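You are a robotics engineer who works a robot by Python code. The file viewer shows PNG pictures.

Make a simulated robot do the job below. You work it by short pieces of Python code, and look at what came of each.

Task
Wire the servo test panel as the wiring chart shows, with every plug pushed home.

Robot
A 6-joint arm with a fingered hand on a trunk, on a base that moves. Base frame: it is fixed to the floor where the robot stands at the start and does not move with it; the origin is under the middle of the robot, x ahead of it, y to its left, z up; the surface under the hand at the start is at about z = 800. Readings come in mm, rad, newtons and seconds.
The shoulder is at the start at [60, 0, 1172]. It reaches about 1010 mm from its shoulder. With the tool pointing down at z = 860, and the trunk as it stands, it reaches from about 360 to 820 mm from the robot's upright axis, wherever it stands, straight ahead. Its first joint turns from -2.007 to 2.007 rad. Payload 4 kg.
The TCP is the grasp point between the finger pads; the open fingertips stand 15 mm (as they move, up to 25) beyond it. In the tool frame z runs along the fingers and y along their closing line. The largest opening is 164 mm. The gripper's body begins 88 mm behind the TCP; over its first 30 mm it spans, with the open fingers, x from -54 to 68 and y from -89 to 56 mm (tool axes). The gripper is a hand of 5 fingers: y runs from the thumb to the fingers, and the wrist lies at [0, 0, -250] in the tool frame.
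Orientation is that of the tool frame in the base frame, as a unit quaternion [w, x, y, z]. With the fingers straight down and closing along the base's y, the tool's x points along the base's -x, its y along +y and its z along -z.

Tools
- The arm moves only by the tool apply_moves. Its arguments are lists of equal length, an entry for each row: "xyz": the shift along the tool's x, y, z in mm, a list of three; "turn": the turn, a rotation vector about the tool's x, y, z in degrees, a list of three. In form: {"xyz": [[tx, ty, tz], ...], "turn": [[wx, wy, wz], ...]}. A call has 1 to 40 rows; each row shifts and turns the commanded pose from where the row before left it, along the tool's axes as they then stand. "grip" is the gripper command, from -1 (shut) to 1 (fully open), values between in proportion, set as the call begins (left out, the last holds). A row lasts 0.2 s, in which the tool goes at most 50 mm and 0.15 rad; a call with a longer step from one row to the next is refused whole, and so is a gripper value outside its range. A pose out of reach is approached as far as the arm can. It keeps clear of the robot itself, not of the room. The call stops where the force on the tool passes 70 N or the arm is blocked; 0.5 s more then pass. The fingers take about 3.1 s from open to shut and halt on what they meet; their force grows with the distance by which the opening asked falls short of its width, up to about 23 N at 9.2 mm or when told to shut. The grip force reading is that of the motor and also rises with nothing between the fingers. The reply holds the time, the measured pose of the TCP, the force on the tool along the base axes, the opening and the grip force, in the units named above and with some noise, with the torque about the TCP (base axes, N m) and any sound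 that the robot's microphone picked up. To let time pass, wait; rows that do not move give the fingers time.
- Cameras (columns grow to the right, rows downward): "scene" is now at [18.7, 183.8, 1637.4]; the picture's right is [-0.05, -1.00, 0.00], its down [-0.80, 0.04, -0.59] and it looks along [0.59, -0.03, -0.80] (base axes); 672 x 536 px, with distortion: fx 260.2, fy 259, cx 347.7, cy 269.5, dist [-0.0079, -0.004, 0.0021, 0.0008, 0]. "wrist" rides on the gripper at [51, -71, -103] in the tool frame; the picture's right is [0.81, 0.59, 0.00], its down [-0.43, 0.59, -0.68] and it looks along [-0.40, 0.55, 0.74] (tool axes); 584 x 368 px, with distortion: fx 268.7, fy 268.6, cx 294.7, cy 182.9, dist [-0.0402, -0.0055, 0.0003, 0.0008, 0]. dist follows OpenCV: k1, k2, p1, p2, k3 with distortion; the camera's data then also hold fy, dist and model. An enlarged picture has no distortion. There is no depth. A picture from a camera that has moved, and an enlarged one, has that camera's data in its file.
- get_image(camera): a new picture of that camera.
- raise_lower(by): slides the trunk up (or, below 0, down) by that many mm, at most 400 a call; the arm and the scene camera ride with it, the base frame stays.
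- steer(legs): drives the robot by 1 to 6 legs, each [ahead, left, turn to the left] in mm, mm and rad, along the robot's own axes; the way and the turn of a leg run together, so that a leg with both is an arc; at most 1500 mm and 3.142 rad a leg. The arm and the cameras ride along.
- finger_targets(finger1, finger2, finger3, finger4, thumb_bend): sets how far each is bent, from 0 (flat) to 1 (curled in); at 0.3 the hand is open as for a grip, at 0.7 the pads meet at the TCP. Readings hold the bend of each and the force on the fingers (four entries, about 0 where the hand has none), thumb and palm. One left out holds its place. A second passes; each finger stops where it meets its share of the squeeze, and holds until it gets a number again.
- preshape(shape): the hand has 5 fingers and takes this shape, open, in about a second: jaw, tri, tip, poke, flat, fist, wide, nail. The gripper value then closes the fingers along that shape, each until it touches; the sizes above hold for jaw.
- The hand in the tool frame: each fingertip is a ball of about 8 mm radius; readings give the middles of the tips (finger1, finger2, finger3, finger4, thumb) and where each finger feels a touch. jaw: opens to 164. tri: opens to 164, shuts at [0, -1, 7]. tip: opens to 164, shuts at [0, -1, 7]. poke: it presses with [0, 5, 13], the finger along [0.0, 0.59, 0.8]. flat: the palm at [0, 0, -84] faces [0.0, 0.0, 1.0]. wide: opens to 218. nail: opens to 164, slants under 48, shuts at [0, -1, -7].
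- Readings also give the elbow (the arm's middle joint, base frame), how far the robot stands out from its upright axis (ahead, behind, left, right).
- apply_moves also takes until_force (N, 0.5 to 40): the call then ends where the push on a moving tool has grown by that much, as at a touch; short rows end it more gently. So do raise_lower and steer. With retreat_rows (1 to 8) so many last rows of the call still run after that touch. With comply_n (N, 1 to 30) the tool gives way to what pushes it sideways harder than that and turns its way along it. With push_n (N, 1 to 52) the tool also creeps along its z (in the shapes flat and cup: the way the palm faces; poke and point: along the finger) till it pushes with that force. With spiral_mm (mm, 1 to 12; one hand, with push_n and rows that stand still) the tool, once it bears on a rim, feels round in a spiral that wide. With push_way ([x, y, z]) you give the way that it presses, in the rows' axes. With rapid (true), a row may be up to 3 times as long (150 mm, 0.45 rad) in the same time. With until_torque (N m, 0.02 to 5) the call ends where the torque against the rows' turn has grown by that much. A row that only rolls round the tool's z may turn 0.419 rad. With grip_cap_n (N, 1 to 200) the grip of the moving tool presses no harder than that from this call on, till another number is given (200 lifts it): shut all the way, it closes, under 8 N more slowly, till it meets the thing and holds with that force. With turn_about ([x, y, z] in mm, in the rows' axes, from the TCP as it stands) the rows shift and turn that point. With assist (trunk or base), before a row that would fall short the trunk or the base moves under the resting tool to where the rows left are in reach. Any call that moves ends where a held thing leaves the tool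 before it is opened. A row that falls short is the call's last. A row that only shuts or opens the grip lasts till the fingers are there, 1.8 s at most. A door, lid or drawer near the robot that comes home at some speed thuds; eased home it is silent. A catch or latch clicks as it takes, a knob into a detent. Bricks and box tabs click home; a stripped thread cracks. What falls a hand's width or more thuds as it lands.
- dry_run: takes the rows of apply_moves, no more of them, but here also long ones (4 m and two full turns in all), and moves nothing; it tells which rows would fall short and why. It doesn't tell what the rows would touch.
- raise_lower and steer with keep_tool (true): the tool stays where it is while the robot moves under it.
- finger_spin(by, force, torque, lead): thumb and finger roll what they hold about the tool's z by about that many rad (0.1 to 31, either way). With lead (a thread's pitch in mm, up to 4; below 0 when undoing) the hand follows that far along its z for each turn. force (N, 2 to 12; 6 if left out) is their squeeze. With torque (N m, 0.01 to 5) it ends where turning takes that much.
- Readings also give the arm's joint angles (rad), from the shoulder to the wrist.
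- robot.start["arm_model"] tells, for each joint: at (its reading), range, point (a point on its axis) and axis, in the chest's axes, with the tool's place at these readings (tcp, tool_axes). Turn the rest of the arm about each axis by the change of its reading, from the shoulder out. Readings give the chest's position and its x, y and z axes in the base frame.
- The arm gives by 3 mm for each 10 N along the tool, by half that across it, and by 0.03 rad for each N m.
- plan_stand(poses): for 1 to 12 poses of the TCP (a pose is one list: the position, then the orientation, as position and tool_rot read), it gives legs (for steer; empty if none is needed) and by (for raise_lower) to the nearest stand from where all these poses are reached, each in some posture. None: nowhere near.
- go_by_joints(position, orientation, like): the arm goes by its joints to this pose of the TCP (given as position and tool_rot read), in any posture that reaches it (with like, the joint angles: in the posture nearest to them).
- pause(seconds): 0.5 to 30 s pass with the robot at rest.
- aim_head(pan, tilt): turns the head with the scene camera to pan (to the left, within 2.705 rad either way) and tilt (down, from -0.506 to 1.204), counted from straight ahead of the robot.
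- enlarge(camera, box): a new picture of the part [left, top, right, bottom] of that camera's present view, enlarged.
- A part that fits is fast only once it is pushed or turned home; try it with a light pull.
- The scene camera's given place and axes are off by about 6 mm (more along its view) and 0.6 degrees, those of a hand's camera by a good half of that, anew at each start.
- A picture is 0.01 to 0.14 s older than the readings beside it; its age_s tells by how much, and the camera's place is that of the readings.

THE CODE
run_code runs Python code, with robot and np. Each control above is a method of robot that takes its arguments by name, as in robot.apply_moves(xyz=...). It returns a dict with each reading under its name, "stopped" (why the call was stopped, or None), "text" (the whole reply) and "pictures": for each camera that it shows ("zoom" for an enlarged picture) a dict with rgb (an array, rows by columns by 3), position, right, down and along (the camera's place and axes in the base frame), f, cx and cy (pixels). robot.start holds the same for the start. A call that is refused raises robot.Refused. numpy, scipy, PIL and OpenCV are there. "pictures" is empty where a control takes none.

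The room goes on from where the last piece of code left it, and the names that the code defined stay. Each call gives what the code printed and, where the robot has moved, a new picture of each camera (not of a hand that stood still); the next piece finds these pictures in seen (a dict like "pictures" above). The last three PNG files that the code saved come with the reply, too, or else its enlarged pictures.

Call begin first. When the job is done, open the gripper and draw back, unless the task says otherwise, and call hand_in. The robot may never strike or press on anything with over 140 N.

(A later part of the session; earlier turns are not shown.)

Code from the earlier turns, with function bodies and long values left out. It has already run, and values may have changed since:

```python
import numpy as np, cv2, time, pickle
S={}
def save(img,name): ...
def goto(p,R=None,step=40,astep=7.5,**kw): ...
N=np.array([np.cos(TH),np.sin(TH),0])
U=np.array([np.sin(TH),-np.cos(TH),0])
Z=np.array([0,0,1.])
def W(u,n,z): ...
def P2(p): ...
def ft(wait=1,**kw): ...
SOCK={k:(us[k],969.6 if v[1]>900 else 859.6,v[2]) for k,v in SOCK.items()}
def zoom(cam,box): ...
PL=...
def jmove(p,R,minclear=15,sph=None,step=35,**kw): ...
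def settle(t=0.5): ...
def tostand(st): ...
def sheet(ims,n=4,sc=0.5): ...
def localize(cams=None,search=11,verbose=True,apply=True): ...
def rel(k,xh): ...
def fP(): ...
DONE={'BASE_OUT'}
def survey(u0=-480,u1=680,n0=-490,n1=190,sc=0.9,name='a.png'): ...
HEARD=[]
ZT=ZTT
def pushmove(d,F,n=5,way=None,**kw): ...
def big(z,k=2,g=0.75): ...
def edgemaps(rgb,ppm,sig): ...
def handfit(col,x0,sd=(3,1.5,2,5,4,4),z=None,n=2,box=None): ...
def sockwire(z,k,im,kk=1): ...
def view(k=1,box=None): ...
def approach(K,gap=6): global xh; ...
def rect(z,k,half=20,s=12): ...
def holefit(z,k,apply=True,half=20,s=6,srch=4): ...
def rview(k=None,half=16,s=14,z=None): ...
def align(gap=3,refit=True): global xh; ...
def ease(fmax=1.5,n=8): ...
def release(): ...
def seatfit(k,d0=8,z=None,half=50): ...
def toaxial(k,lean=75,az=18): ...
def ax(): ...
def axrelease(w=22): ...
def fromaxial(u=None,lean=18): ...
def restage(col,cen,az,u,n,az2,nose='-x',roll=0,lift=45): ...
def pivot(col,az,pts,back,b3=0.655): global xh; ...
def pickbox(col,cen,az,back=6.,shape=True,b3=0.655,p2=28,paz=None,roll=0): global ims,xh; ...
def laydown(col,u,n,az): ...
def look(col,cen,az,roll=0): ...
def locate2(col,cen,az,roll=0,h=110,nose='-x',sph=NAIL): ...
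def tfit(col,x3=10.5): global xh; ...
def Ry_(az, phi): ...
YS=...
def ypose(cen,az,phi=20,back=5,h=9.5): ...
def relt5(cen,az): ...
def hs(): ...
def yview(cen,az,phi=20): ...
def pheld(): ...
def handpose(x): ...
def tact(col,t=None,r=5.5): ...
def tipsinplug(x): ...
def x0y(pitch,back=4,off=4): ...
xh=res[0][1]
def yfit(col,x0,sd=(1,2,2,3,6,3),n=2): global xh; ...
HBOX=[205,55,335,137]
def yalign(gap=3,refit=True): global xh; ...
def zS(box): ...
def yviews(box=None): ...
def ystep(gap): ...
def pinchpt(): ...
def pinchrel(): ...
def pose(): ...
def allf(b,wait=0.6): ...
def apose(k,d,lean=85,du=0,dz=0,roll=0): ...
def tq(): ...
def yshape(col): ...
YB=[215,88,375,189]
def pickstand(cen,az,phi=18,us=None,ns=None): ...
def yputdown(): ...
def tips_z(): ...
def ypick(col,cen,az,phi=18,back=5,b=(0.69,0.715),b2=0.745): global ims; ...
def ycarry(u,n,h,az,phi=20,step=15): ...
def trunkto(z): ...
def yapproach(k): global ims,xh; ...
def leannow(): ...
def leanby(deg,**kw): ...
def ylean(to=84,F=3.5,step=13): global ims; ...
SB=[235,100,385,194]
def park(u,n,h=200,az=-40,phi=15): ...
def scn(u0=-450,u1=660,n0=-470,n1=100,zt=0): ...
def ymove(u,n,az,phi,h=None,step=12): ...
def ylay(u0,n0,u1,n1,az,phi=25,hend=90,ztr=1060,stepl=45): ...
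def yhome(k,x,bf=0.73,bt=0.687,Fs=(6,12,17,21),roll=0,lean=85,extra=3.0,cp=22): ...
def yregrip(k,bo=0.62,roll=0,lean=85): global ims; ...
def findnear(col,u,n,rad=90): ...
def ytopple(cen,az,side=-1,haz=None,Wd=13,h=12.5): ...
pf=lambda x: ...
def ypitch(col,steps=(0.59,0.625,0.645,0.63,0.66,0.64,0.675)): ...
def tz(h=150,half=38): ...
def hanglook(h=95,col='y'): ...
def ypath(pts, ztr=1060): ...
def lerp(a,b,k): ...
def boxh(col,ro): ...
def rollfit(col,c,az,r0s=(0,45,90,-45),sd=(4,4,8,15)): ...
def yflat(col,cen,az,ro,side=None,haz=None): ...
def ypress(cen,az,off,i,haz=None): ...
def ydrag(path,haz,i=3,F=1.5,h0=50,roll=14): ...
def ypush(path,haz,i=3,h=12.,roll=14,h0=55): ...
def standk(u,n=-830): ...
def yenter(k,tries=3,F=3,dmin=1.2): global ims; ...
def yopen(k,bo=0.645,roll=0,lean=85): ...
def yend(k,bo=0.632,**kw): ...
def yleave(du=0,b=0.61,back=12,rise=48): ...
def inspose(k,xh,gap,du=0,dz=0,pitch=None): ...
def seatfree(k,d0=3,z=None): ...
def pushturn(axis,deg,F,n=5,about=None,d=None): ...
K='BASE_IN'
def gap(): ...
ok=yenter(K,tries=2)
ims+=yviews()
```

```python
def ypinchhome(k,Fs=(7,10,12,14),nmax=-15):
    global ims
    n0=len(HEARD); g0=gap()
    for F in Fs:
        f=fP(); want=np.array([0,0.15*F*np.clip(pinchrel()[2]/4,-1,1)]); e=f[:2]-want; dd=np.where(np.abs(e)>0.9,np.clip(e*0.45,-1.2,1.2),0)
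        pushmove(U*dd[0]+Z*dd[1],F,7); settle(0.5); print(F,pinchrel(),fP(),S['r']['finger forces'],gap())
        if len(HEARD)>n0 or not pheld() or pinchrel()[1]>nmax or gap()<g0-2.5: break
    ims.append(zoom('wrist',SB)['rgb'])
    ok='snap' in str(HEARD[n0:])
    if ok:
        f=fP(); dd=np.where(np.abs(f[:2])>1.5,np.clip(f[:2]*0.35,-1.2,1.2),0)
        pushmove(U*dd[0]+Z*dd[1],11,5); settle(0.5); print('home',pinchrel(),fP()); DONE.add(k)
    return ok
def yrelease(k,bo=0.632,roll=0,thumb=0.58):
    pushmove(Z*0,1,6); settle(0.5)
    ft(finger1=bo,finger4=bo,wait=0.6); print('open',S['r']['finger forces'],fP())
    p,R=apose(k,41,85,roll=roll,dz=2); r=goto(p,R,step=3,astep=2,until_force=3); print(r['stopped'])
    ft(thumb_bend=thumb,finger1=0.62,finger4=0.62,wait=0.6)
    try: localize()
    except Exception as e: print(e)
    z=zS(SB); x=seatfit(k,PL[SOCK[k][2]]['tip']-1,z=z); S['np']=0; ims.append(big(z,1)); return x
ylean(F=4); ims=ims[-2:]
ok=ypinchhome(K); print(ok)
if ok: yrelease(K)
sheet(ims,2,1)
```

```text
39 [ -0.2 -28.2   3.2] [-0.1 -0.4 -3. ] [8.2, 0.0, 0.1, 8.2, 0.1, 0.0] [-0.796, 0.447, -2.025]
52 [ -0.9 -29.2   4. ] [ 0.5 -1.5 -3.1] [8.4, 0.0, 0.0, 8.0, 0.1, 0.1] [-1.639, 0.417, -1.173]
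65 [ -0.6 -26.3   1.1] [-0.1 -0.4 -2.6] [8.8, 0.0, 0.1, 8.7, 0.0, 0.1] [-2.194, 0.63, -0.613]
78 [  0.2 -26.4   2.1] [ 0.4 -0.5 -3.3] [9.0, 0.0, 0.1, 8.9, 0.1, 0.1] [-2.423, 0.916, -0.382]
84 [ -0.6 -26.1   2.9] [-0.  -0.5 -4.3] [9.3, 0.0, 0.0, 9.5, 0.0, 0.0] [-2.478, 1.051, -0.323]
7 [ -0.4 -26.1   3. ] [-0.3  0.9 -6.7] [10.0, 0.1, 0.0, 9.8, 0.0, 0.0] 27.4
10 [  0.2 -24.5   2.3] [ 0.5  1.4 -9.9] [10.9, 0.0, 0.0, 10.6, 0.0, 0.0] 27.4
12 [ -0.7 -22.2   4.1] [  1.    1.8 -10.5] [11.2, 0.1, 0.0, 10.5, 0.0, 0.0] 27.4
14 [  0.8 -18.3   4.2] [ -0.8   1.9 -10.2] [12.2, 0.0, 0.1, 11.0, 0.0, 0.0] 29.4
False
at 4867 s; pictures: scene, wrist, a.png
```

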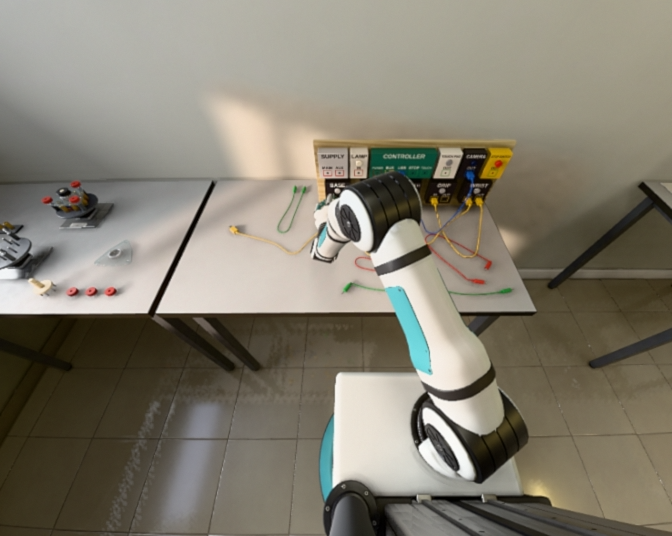

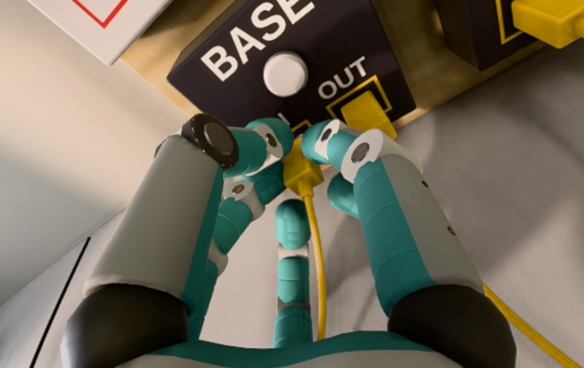

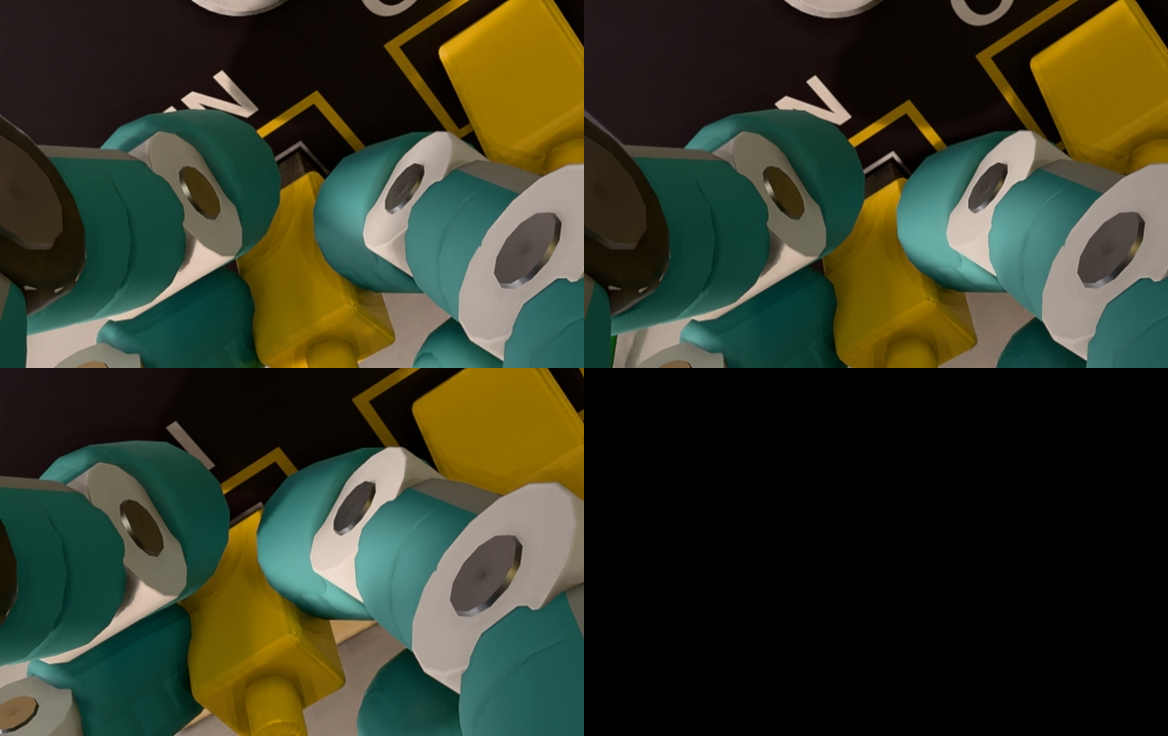

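```python
ims=[]
ok=ypinchhome(K,Fs=(13,15),nmax=-13); print(ok)
if ok: yrelease(K)
sheet(ims,2,1)
```

```text
HEARD 4868.6 snap
13 [ -0.4 -16.4   2.8] [ -1.3   2.6 -11.2] [14.7, 0.0, 0.0, 10.7, 0.1, 0.0] 28.0
home [  0.5 -16.5   5.4] [-0.8  1.5 -9.9]
True
open [0.8, 0.0, 0.0, 0.0, 0.0, 0.0] [-0.6  1.4 -0.6]
None
no frames
hole apparent -0.5,1.1 score 33,59 -> du -1.0 dn 1.3 dz 0.4
seat [12.3  0.2  0.3 -1.2 -0.3  0.1] -31.5 of 12.0
at 4878 s; pictures: scene, wrist, a.png
```

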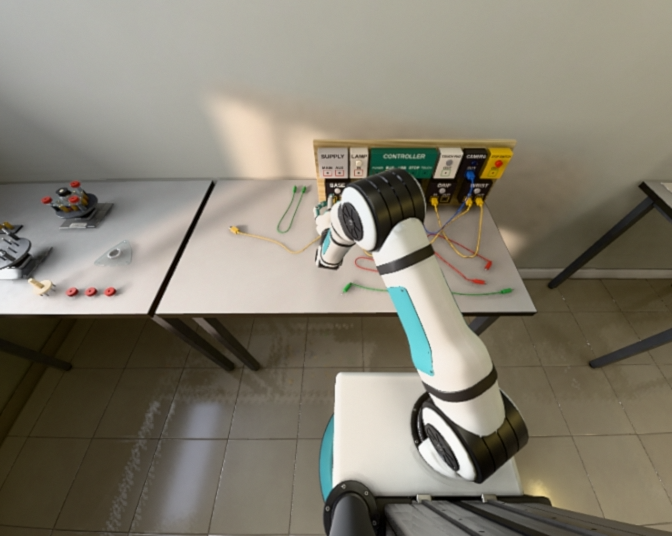

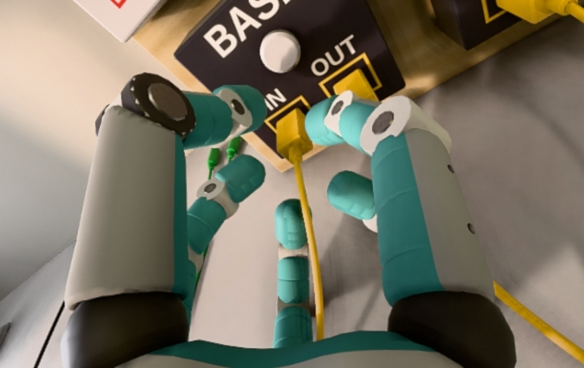

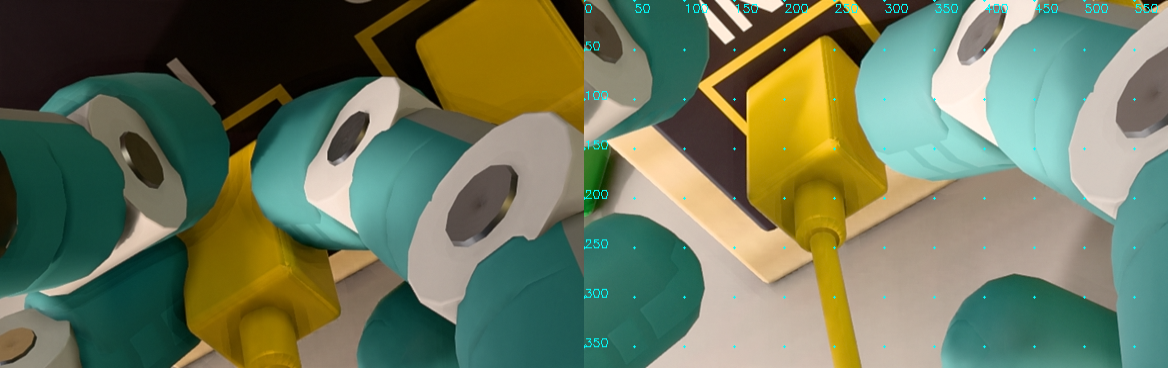

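```python
print(yleave(du=-5)); 
park(-60,-300,220,az=-25,phi=15); yshape('y'); trunkto(1130)
cen,az=findnear('y',-300,-170)
survey(-480,300,-490,190,sc=1.3)
```

```text
True
b[0.63, 0.66, 0.66, 0.63, 0.52] f[0.1, 0.0, 0.0, 0.1, 0.0] tips[[20.3, -6.0, 6.5], [14.8, 21.5, -7.1], [-15.3, 21.1, -6.5], [-20.9, -7.4, 7.1], [0.1, -26.0, -6.4]] touch[None, None, None, None, None]
trunk None 1129.1
[(-287.7, -144.5, 69.0, 22.0)]
at 4907 s; pictures: scene, wrist, a.png
```

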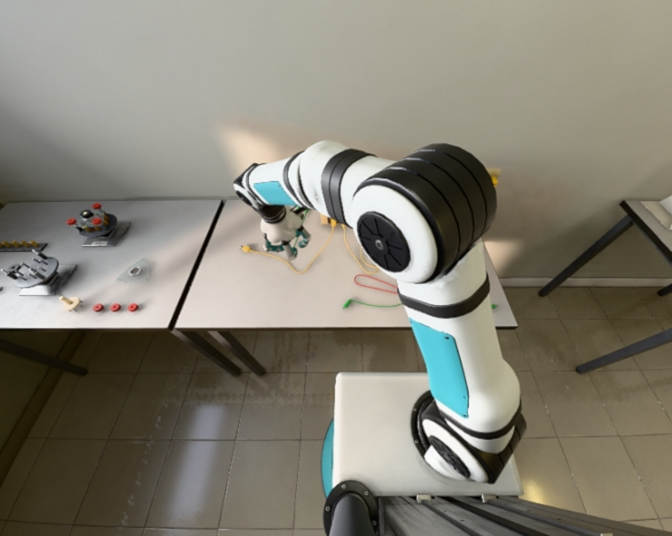

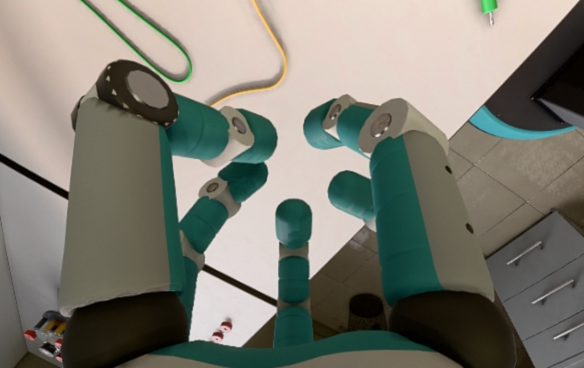

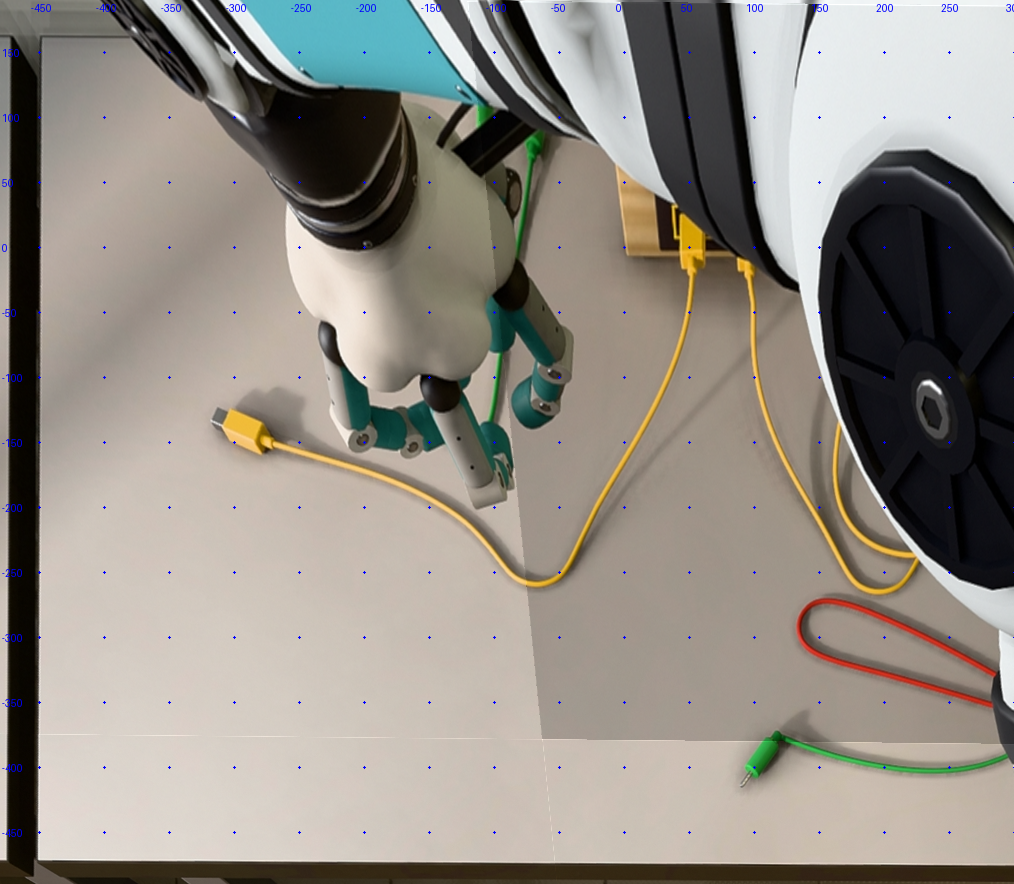

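```python
st=pickstand(cen,az,us=[-10]); tostand(st)
p,R=yview(cen,az,18); jmove(p,R,sph=YS,minclear=8); settle(0.8)
cen,az,ro=rollfit('y',cen,az); print(P2(cen),az,ro); save(S['ov'],'a.png')
```

```text
(np.float64(0.34), (-10, np.float64(-832.6135893011522), 0, 1129.1), array([-0.32,  0.94,  0.  ,  1.4 ,  0.41,  0.64,  1.94]))
[([-296.0, -143.4, 66.2, -3.3], -55.9), ([-296.0, -143.3, 66.2, -3.7], -53.5), ([-295.6, -142.6, 66.6, 76.7], -38.4), ([-295.7, -142.5, 66.6, 30.5], -37.1)]
[-296.017 -143.378  806.674] 66.16178093991901 -3.3054759114446455
at 4918 s; pictures: scene, wrist, a.png
```

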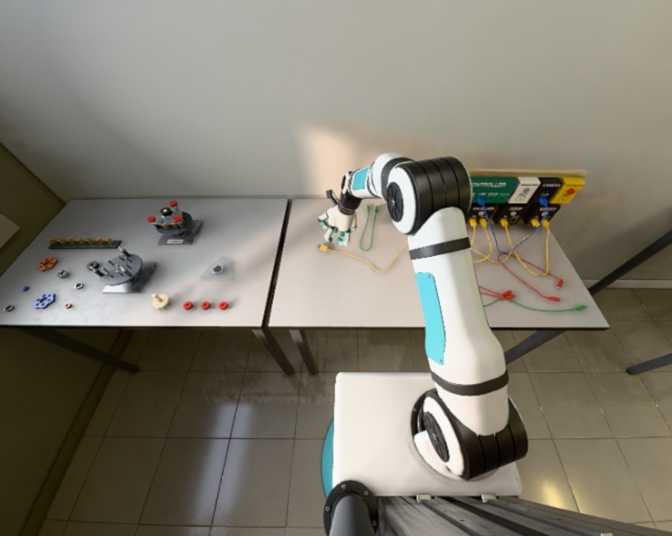

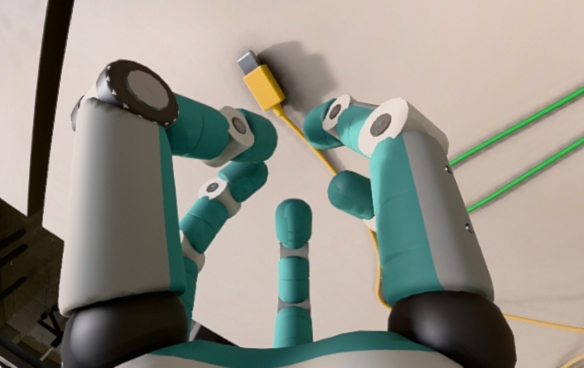

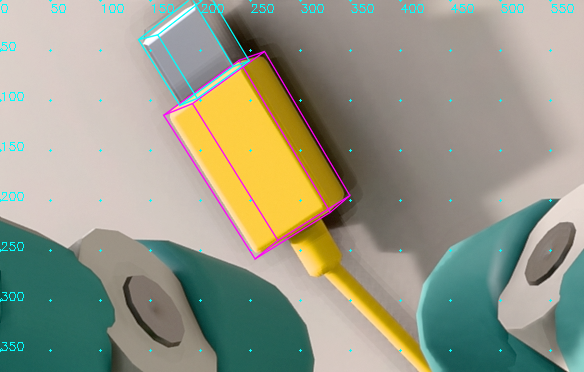

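```python
def ypitch2(col,steps=(0.59,0.625,0.645,0.63,0.652,0.655,0.678,0.655,0.672)):
    g0=gap()
    for b in steps:
        if not pheld(): return False
        ft(thumb_bend=b,wait=0.5); print(b,S['r']['finger forces'][4],S['r']['fingertips'][4][1:],gap(),end='; ')
        if gap()<g0-2.5: print('SLIPPING'); break
    print(); return pheld()
K='BUS'; S['np']=0; S['holding']=True
ok=ypick('y',cen,az,back=6); print(ok,gap())
if ok:
    ycarry(-200,-170,55,55,20)
    ok=ypitch2('y'); ims.append(yfit('y',x0y(36,5,5),sd=(1,2,2,3,8,3)))
sheet(ims,2,1)
```

```text
table pose [-297.2 -143.1   66.2] 14.5 [-297.3 -143.2   66.    -0.1] -55.5
pre [[-6.9, -18.5, 15.7], [-6.5, 16.7, 13.8]] [0.0, 0.1, 0.0, 0.0, 0.0, 0.0]
down [[-7.5, -17.7, 12.9], [-37.2, -14.7, 16.0], [-36.6, 15.4, 15.4], [-7.0, 17.5, 11.0], [8.3, 0.0, 29.9]] [-0.4  1.  -0.2] [0.1, 0.1, 0.0, 0.4, 0.0, 0.0]
hover [13.2 16.3 15.7 11.2 30.2] [-0.5 -0.5 -0.3]
shut [[-5.7, -14.1, 10.1], [-5.8, 14.6, 8.9]] [-0.2  3.9 -0.1] [8.5, 0.0, 0.0, 8.5, 0.0, 0.1]
shut [[-5.9, -14.0, 10.1], [-6.0, 14.7, 8.9]] [-0.3  3.8 -0.2] [8.0, 0.1, 0.0, 10.8, 0.1, 0.0]
up [-0.  -0.2 -0.2] b[0.66, 0.66, 0.66, 0.66, 0.52] f[7.5, 0.1, 0.0, 7.6, 0.0] tips[[14.5, -4.3, 8.7], [14.8, 21.5, -7.1], [-15.3, 21.1, -6.5], [-14.2, -3.8, 9.7], [0.1, -26.0, -6.4]] touch[[-4.9, 0.0, 0.9], None, None, [5.9, 0.1, -1.2], None]
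b[0.66, 0.66, 0.66, 0.66, 0.52] f[7.3, 0.1, 0.1, 7.3, 0.0] tips[[13.7, -2.2, 8.2], [14.8, 21.5, -7.1], [-15.3, 21.1, -6.5], [-13.9, -2.3, 8.4], [0.1, -26.0, -6.4]] touch[[-5.4, -0.2, -0.4], None, None, [4.5, -0.2, 0.2], None]
True 27.6
carry [-199. -173.  854.] [-0.3 -0.3  0.3] [7.3, 0.1, 0.0, 7.3, 0.0, 0.0] [-0.213, 0.73, 0.0, 1.679, 0.485, 0.524, 1.995]
0.59 0.0 [-30.1, 6.1] 27.6; 0.625 0.4 [-24.1, 6.3] 27.6; 0.645 0.2 [-24.8, 7.1] 27.2; 0.63 0.6 [-20.7, 5.4] 27.4; 0.652 0.1 [-17.9, 7.4] 24.1; SLIPPING

xh [-0.6 -3.1 14.3 -2.9 37.1 -0.9] -18.9 [[-0.4, -3.3, 13.7, -2.1, 38.5, -0.6]] [[-5.1, -13.3, 3.8], [-31.7, -17.1, 2.0], [-32.5, 13.0, 2.2], [-4.3, 10.9, 3.8], [7.7, -0.3, 14.4]]
at 4950 s; pictures: scene, wrist, a.png
```

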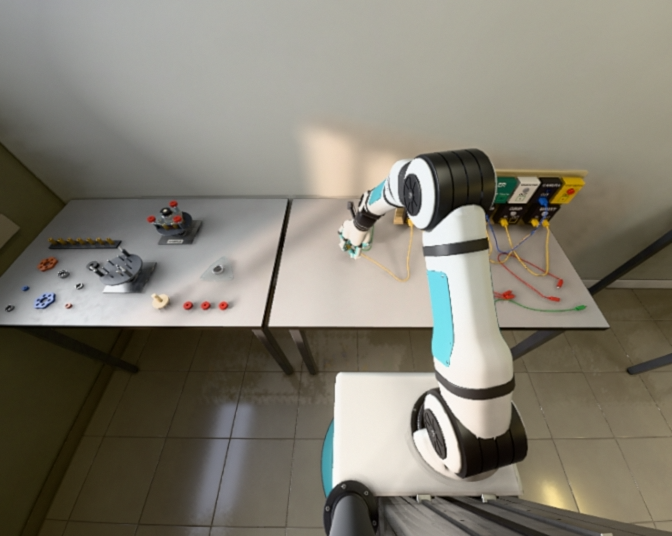

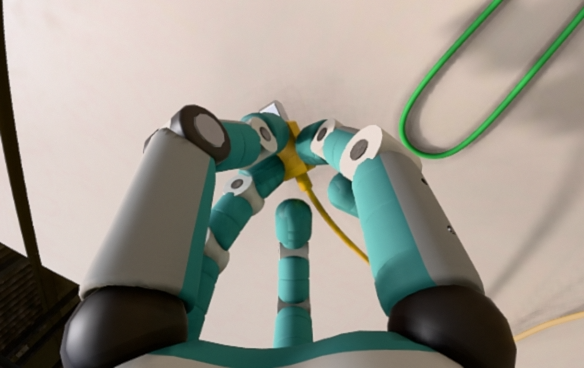

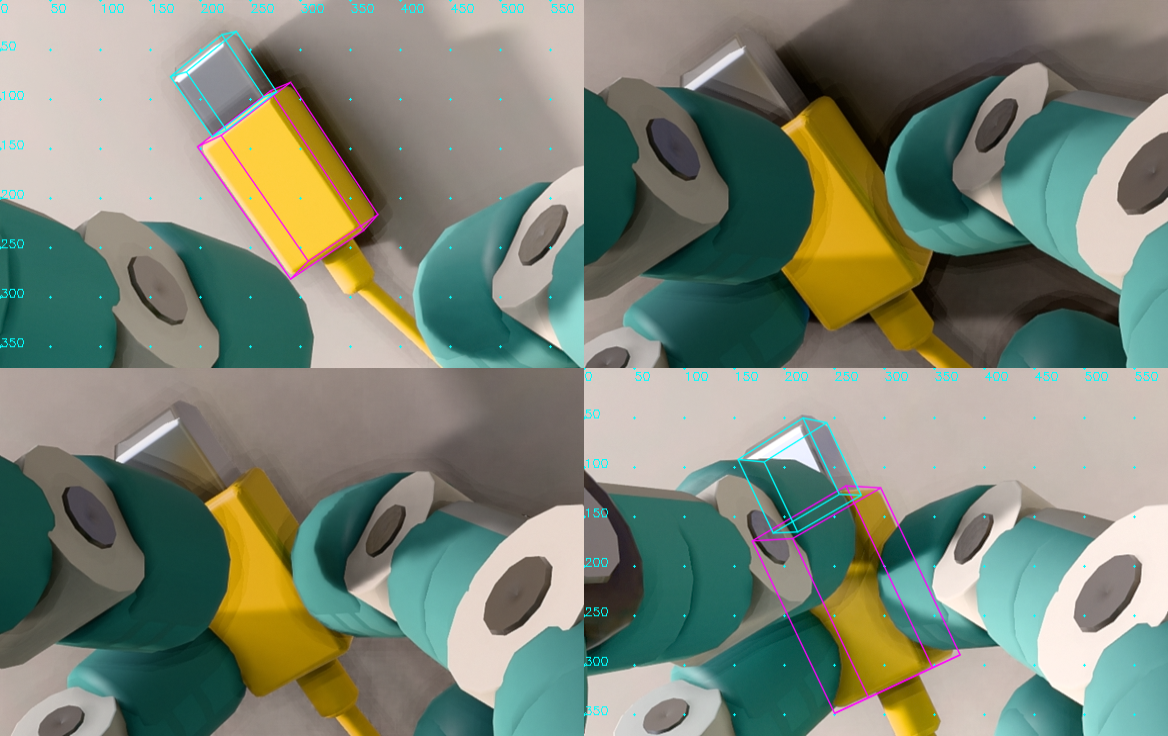

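```python
settle(0.5); print(hs(),gap())
im=yfit('y',xh,sd=(1,2,2,3,6,3)); z=zoom('wrist',YB); sheet([big(z,1),im],2,1)
```

```text
b[0.68, 0.66, 0.66, 0.67, 0.65] f[7.3, 0.0, 0.0, 7.4, 0.0] tips[[13.0, 0.1, 7.0], [14.8, 21.5, -7.1], [-15.3, 21.1, -6.5], [-11.8, -2.3, 9.1], [-0.2, -17.9, 7.4]] touch[[-5.7, -1.5, -0.7], None, None, [1.8, 0.1, -1.0], None] 24.8
xh [-0.4 -3.1 13.9 -5.  36.6  0.4] -20.9 [[-0.5, -3.0, 14.0, -4.9, 36.8, 0.1]] [[-5.5, -13.9, 3.7], [-30.8, -17.9, 2.3], [-32.7, 12.1, 1.9], [-4.4, 11.1, 3.3], [8.0, 0.6, 14.0]]
at 4956 s; pictures: scene, wrist, a.png
```

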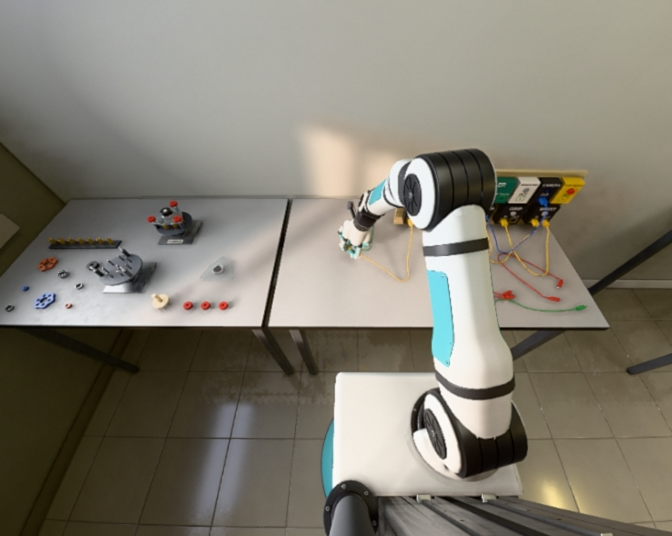

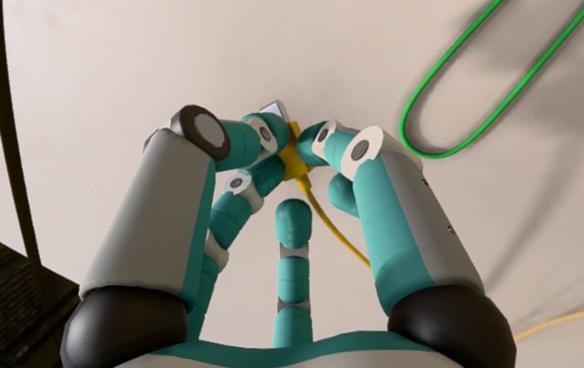

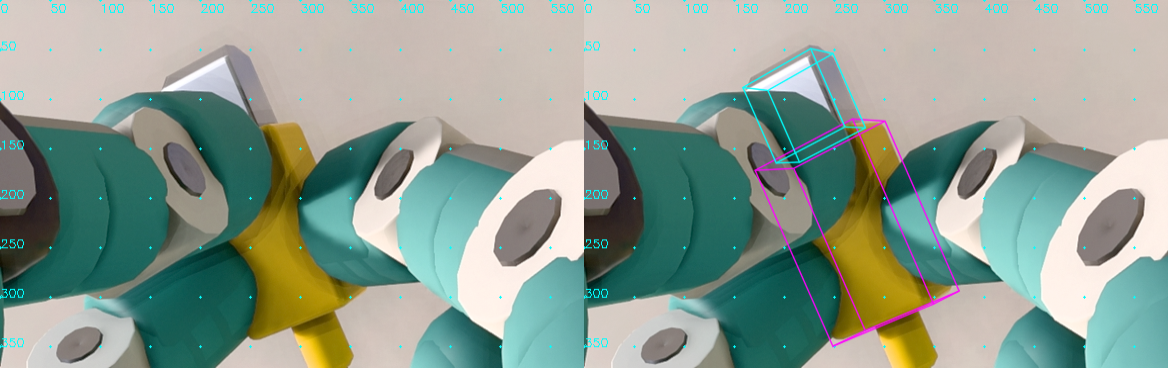

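```python
ycarry(-170,-235,50,50,25)
yputdown(); yshape('y')
cen=W(-172,-232,ZT+6.5); p,R=yview(cen,50,18); jmove(p,R,sph=YS,minclear=8); settle(0.8)
cen,az,ro=rollfit('y',cen,48,r0s=(0,90)); print(P2(cen),az,ro); save(S['ov'],'a.png')
```

```text
carry [-172. -236.  852.] [-0.1  0.5 -0.3] [7.2, 0.0, 0.0, 7.3, 0.1, 0.0] [-0.169, 0.585, 0.0, 1.995, 0.913, 0.353, 1.6]
stopped in row 13: the force on the tool changed by as much as was asked; the commanded pose now lies on the row's line, as far along as the tool got 18.899999999999977
b[0.6, 0.66, 0.66, 0.6, 0.56] f[0.1, 0.0, 0.0, 0.0, 0.0] tips[[27.3, -9.4, 6.3], [14.8, 21.5, -7.1], [-15.3, 21.1, -6.5], [-26.5, -8.3, 6.4], [-0.3, -37.1, 6.1]] touch[None, None, None, None, None]
b[0.63, 0.67, 0.67, 0.63, 0.52] f[0.0, 0.0, 0.0, 0.1, 0.0] tips[[20.7, -7.8, 6.2], [14.7, 20.7, -8.1], [-15.2, 20.9, -8.2], [-21.2, -6.8, 7.5], [0.3, -26.3, -8.0]] touch[None, None, None, None, None]
[([-181.5, -225.7, 67.7, -4.1], -52.1), ([-180.6, -225.1, 67.2, 74.6], -26.1)]
[-181.475 -225.703  806.782] 67.72294812586493 -4.085443164013782
at 4987 s; pictures: scene, wrist, a.png
```

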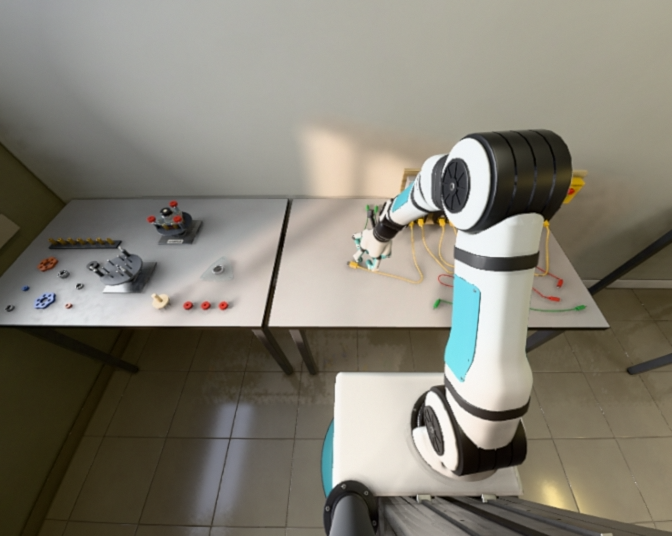

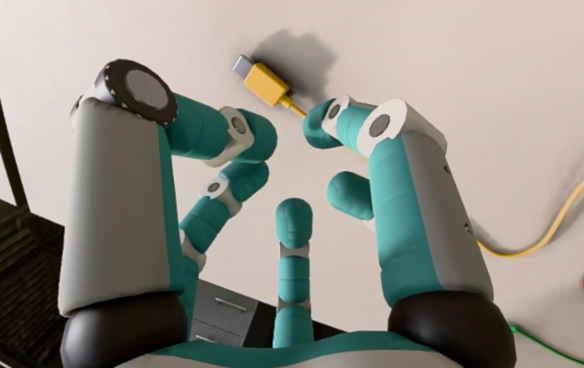

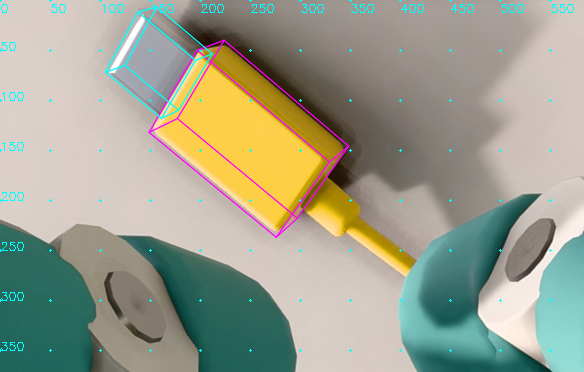

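```python
S['holding']=True
ok=ypick('y',cen,az,back=6,b2=0.722); print(ok,gap())
if ok:
    settle(2.0); print(hs())
    ok=ypitch2('y'); ims.append(yfit('y',x0y(36,5,5),sd=(1,2,2,3,8,3))); print(hs())
sheet(ims,2,1)
```

```text
table pose [-180.5 -225.9   67.7] 5.5 [-180.6 -226.    67.6   -0.1] -54.3
pre [[-5.5, -17.9, 13.5], [-6.1, 16.5, 14.1]] [0.1, 0.1, 0.0, 0.0, 0.1, 0.0]
down [[-5.6, -18.2, 10.0], [-35.7, -15.2, 16.5], [-36.0, 14.7, 16.5], [-6.2, 16.2, 10.6], [9.1, -0.7, 30.7]] [-0.3  0.9  0.1] [0.6, 0.0, 0.1, 0.5, 0.0, 0.1]
hover [11.7 17.1 17.1 11.2 31.3] [ 0.   0.2 -0.1]
shut [[-5.3, -14.6, 9.5], [-5.5, 13.9, 9.4]] [-0.8  7.  -0.7] [8.3, 0.0, 0.1, 10.0, 0.0, 0.0]
shut [[-5.1, -13.9, 10.4], [-5.7, 13.7, 10.3]] [-1.4  5.6 -0.3] [8.1, 0.0, 0.0, 9.4, 0.1, 0.0]
up [-0.1 -0.4 -0. ] b[0.65, 0.67, 0.67, 0.66, 0.52] f[6.1, 0.1, 0.1, 6.1, 0.1] tips[[13.2, -2.9, 8.9], [14.7, 20.7, -8.1], [-15.2, 20.9, -8.2], [-14.0, -2.4, 9.3], [0.3, -26.3, -8.0]] touch[[-4.8, 0.0, -0.2], None, None, [6.1, -0.7, -0.1], None]
b[0.65, 0.67, 0.67, 0.66, 0.52] f[7.0, 0.0, 0.0, 7.0, 0.1] tips[[13.2, -2.9, 8.9], [14.7, 20.7, -8.1], [-15.2, 20.9, -8.2], [-14.1, -2.9, 8.5], [0.3, -26.3, -8.0]] touch[[-3.7, 1.3, 0.0], None, None, [6.2, 0.0, 0.8], None]
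True 27.3
b[0.65, 0.67, 0.67, 0.66, 0.52] f[7.0, 0.0, 0.1, 7.0, 0.0] tips[[13.2, -2.9, 8.9], [14.7, 20.7, -8.1], [-15.2, 20.9, -8.2], [-14.1, -2.9, 8.5], [0.3, -26.3, -8.0]] touch[[-4.0, 1.2, 0.3], None, None, [6.6, -0.3, 0.3], None]
0.59 0.0 [-30.2, 5.8] 27.3; 0.625 0.2 [-24.0, 5.9] 27.3; 0.645 0.2 [-22.8, 6.1] 27.7; 0.63 0.5 [-22.1, 7.8] 27.7; 0.652 6.3 [-17.3, 7.3] 27.8; 0.655 2.4 [-19.2, 7.0] 27.3; 0.678 8.2 [-14.4, 6.9] 29.0; 0.655 0.2 [-19.0, 7.8] 29.0; 0.672 3.4 [-11.2, 7.4] 27.3; 
xh [-0.3 -1.1 16.   1.2 38.1 -3.2] -27.6 [[-0.3, -1.1, 15.9, 1.2, 37.7, -2.8]] [[-6.5, -14.2, 3.9], [-32.3, -14.6, 4.7], [-31.9, 15.2, 6.3], [-5.5, 13.0, 6.4], [2.7, -1.1, 12.9]]
b[0.66, 0.67, 0.67, 0.66, 0.69] f[7.2, 0.1, 0.0, 7.3, 3.4] tips[[13.8, 0.9, 8.5], [14.7, 20.7, -8.1], [-15.2, 20.9, -8.2], [-13.5, 0.0, 7.9], [0.0, -11.2, 7.4]] touch[[-6.1, -0.5, 0.2], None, None, [4.1, -0.1, -0.2], [-0.6, 2.2, 5.0]]
at 5022 s; pictures: scene, wrist, a.png
```

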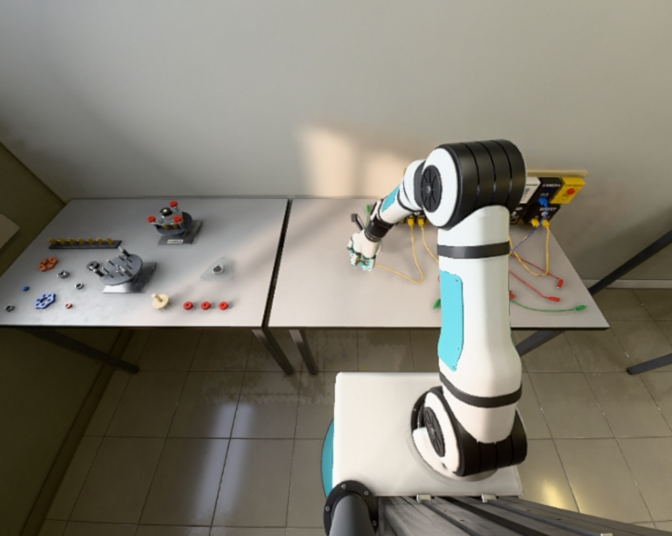

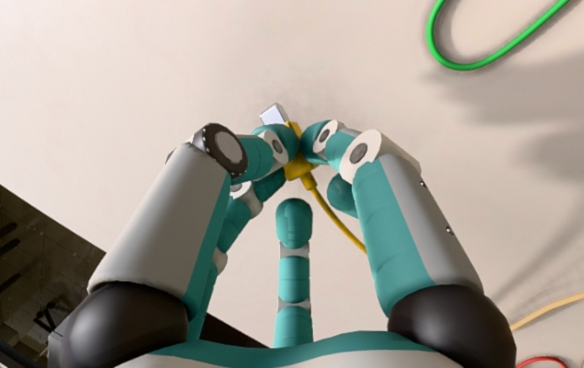

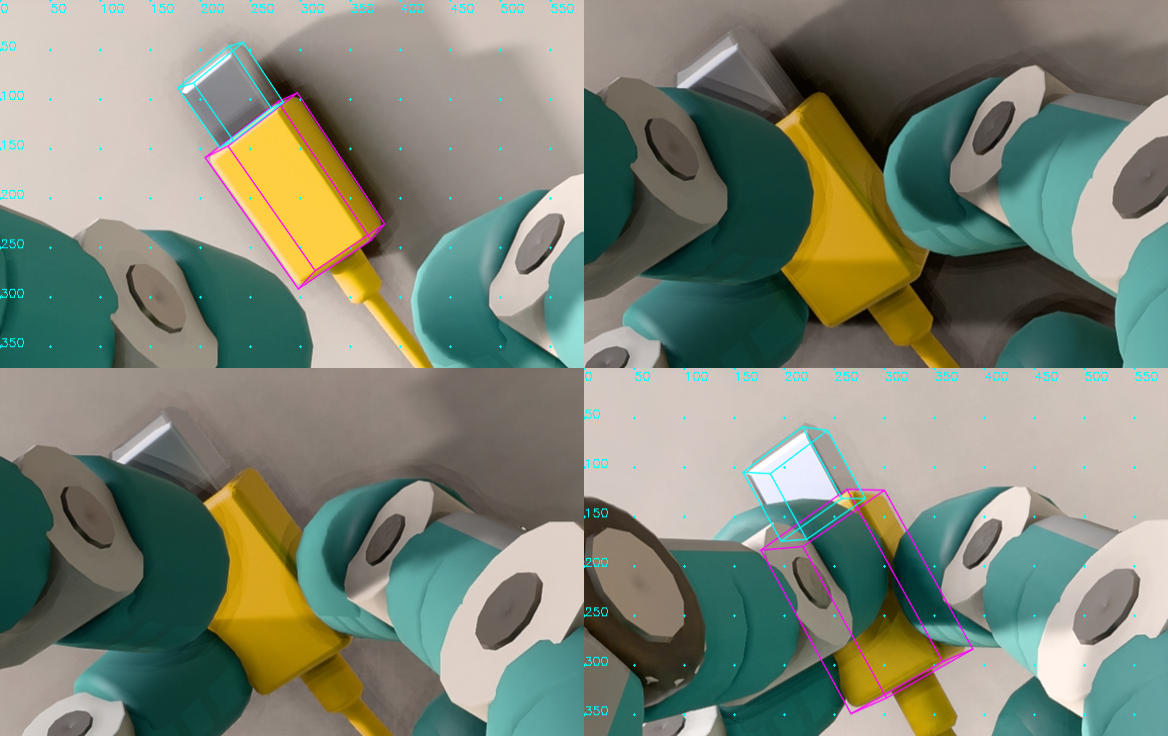

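```python
ft(thumb_bend=0.668,wait=0.5); print(S['r']['finger forces'])
ycarry(-70,-220,130,45,22); print(gap())
ycarry(70,-210,195,25,18); print(gap())
ycarry(220,-190,185,5,25); print(gap())
ims=[yfit('y',xh,sd=(1,2,2,3,6,3))]; sheet(ims,1,1)
```

```text
[8.1, 0.0, 0.0, 8.1, 0.1, 0.1]
carry [ -70. -220.  931.] [-0.2 -0.1 -0.1] [8.1, 0.1, 0.0, 8.0, 0.1, 0.0] [0.014, 0.428, 0.0, 1.963, 0.546, 0.545, 1.895]
27.3
carry [  73. -209.  994.] [-0.1 -0.1  0.3] [8.0, 0.1, 0.1, 8.1, 0.2, 0.0] [0.229, 0.356, 0.0, 1.862, 0.307, 0.698, 2.257]
27.3
carry [ 217. -189.  985.] [-0.3  0.1 -0.1] [8.1, 0.0, 0.1, 8.1, 0.2, 0.0] [0.459, 0.447, 0.0, 1.787, 0.419, 0.567, 2.281]
27.3
xh [-0.2 -3.2 16.6  2.3 29.9 -1.9] -15.8 [[-0.2, -3.2, 16.4, 2.2, 29.6, -4.8]] [[-7.1, -13.6, 3.7], [-33.6, -13.9, 9.0], [-32.6, 16.0, 10.0], [-5.8, 13.6, 6.7], [8.5, -1.6, 16.0]]
at 5033 s; pictures: scene, wrist, a.png
```

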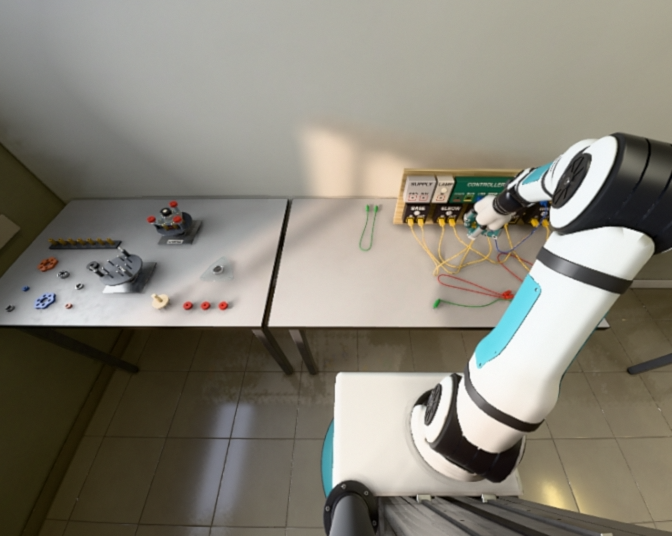

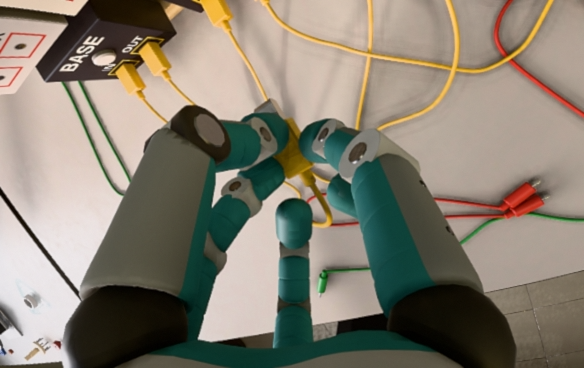

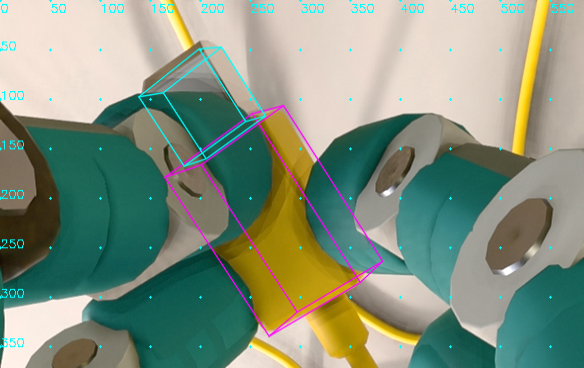

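```python
ft(thumb_bend=0.676,wait=0.5); print(hs(),gap())
yfit('y',x0y(35,6,5),sd=(1,2,2,3,6,3)); S['np']=float(np.clip(41-xh[4],0,8)); print('np',S['np'])
yapproach(K); print(gap()); sheet(ims,2,1)
```

```text
b[0.66, 0.67, 0.67, 0.66, 0.68] f[7.4, 0.0, 0.0, 7.3, 2.0] tips[[13.5, 0.5, 9.7], [14.7, 20.7, -8.1], [-15.2, 20.9, -8.2], [-13.4, 0.7, 8.6], [-0.6, -10.9, 6.0]] touch[[-5.3, -0.7, -2.2], None, None, [4.7, -0.7, -0.2], [0.2, 1.7, 7.2]] 26.9
xh [ 0.  -2.8 15.5 -1.1 32.4  3.1] -23.4 [[0.0, -2.8, 15.4, -1.1, 32.5, 3.0]] [[-5.6, -13.4, 3.8], [-32.2, -14.9, 8.1], [-33.0, 15.0, 6.5], [-6.9, 13.5, 3.2], [1.8, 1.3, 12.3]]
np 8.0
loc ['AUX', 'LAMP', 'POWER', 'BUS'] du,dn,dz,dth [ 0.974  0.238 -0.632  0.001] sd [0.33 0.32 0.4 ] res 0.9
xh [ 0.  -2.6 15.1  0.  35.1  1.2] -26.1 [[0.1, -2.6, 15.1, 0.1, 35.1, 1.2]] [[-5.6, -13.4, 3.0], [-32.4, -14.5, 5.9], [-32.6, 15.4, 5.3], [-6.4, 13.5, 3.2], [1.6, 0.9, 12.3]]
no frames
xh [-0.1 -2.3 15.6  0.  35.6  1.3] -14.7 [] [[-5.7, -13.5, 3.5], [-32.5, -14.6, 6.2], [-32.7, 15.3, 5.5], [-6.5, 13.4, 3.6], [1.4, 0.8, 12.8]]
hole apparent -1.7,-3.4 score 65,26 -> du -0.4 dn -1.6 dz -0.1
was [ 1.84 -0.5  -4.37] now [-0.16 -1.45 -0.95] [ 0.3 -0.4  0.2]
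hole apparent 0.8,1.2 score 100,77 -> du 0.4 dn 0.5 dz 0.0
was [-0.53 -1.45 -1.48] now [-0.99  1.51 -2.47] [ 0.2 -0.4  0.1]
hole apparent -1.6,-1.7 score 73,75 -> du -1.0 dn -0.8 dz -0.1
[ 0.    1.51 -1.69]
26.9
at 5044 s; pictures: scene, wrist, a.png
```

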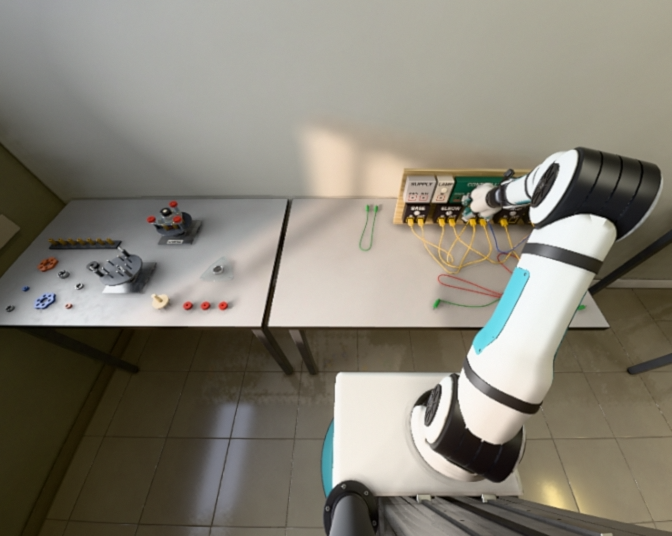

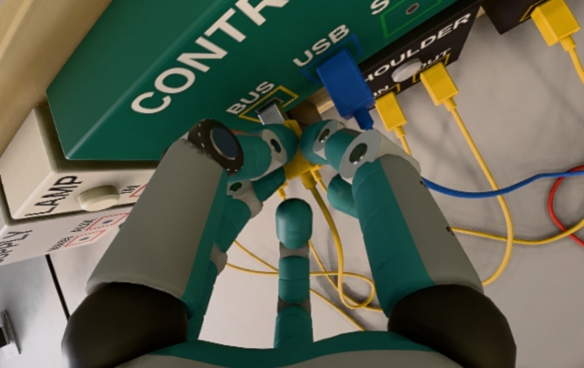

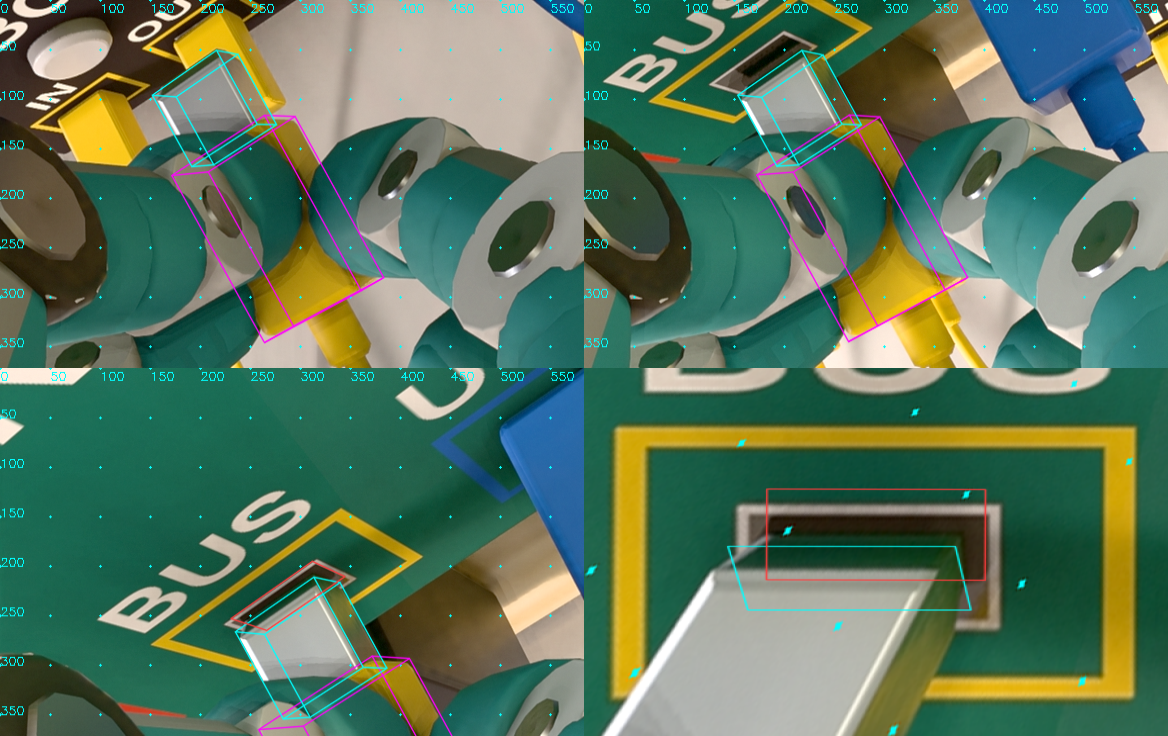

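```python
def ypoke(k,rise=2,F=3):
    global ims
    r=goto(S['p']+N*6.5,step=1.0,until_force=1.5); pushmove(Z*0,F,6); settle(0.5); holefit(zS(HBOX),k); print(pinchrel(),fP(),rel(k,xh)); ims+=yviews()
    if rise:
        pushmove(Z*rise,F,6); settle(0.5); holefit(zS(HBOX),k); print(pinchrel(),fP(),rel(k,xh)); ims+=yviews()
ims=[]; ypoke(K,rise=2.5); sheet(ims,2,1)
```

```text
hole apparent 2.4,1.0 score 58,33 -> du 2.0 dn 0.4 dz 0.0
[  1.2 -31.3   1.9] [-0.5 -0.6 -2.9] [0.87 2.61 1.82]
hole apparent -0.8,-0.1 score 50,22 -> du -0.8 dn -0.0 dz -0.0
[  0.4 -30.5   3.7] [-0.3 -1.2 -2.8] [0.14 4.41 2.68]
at 5049 s; pictures: scene, wrist, a.png
```

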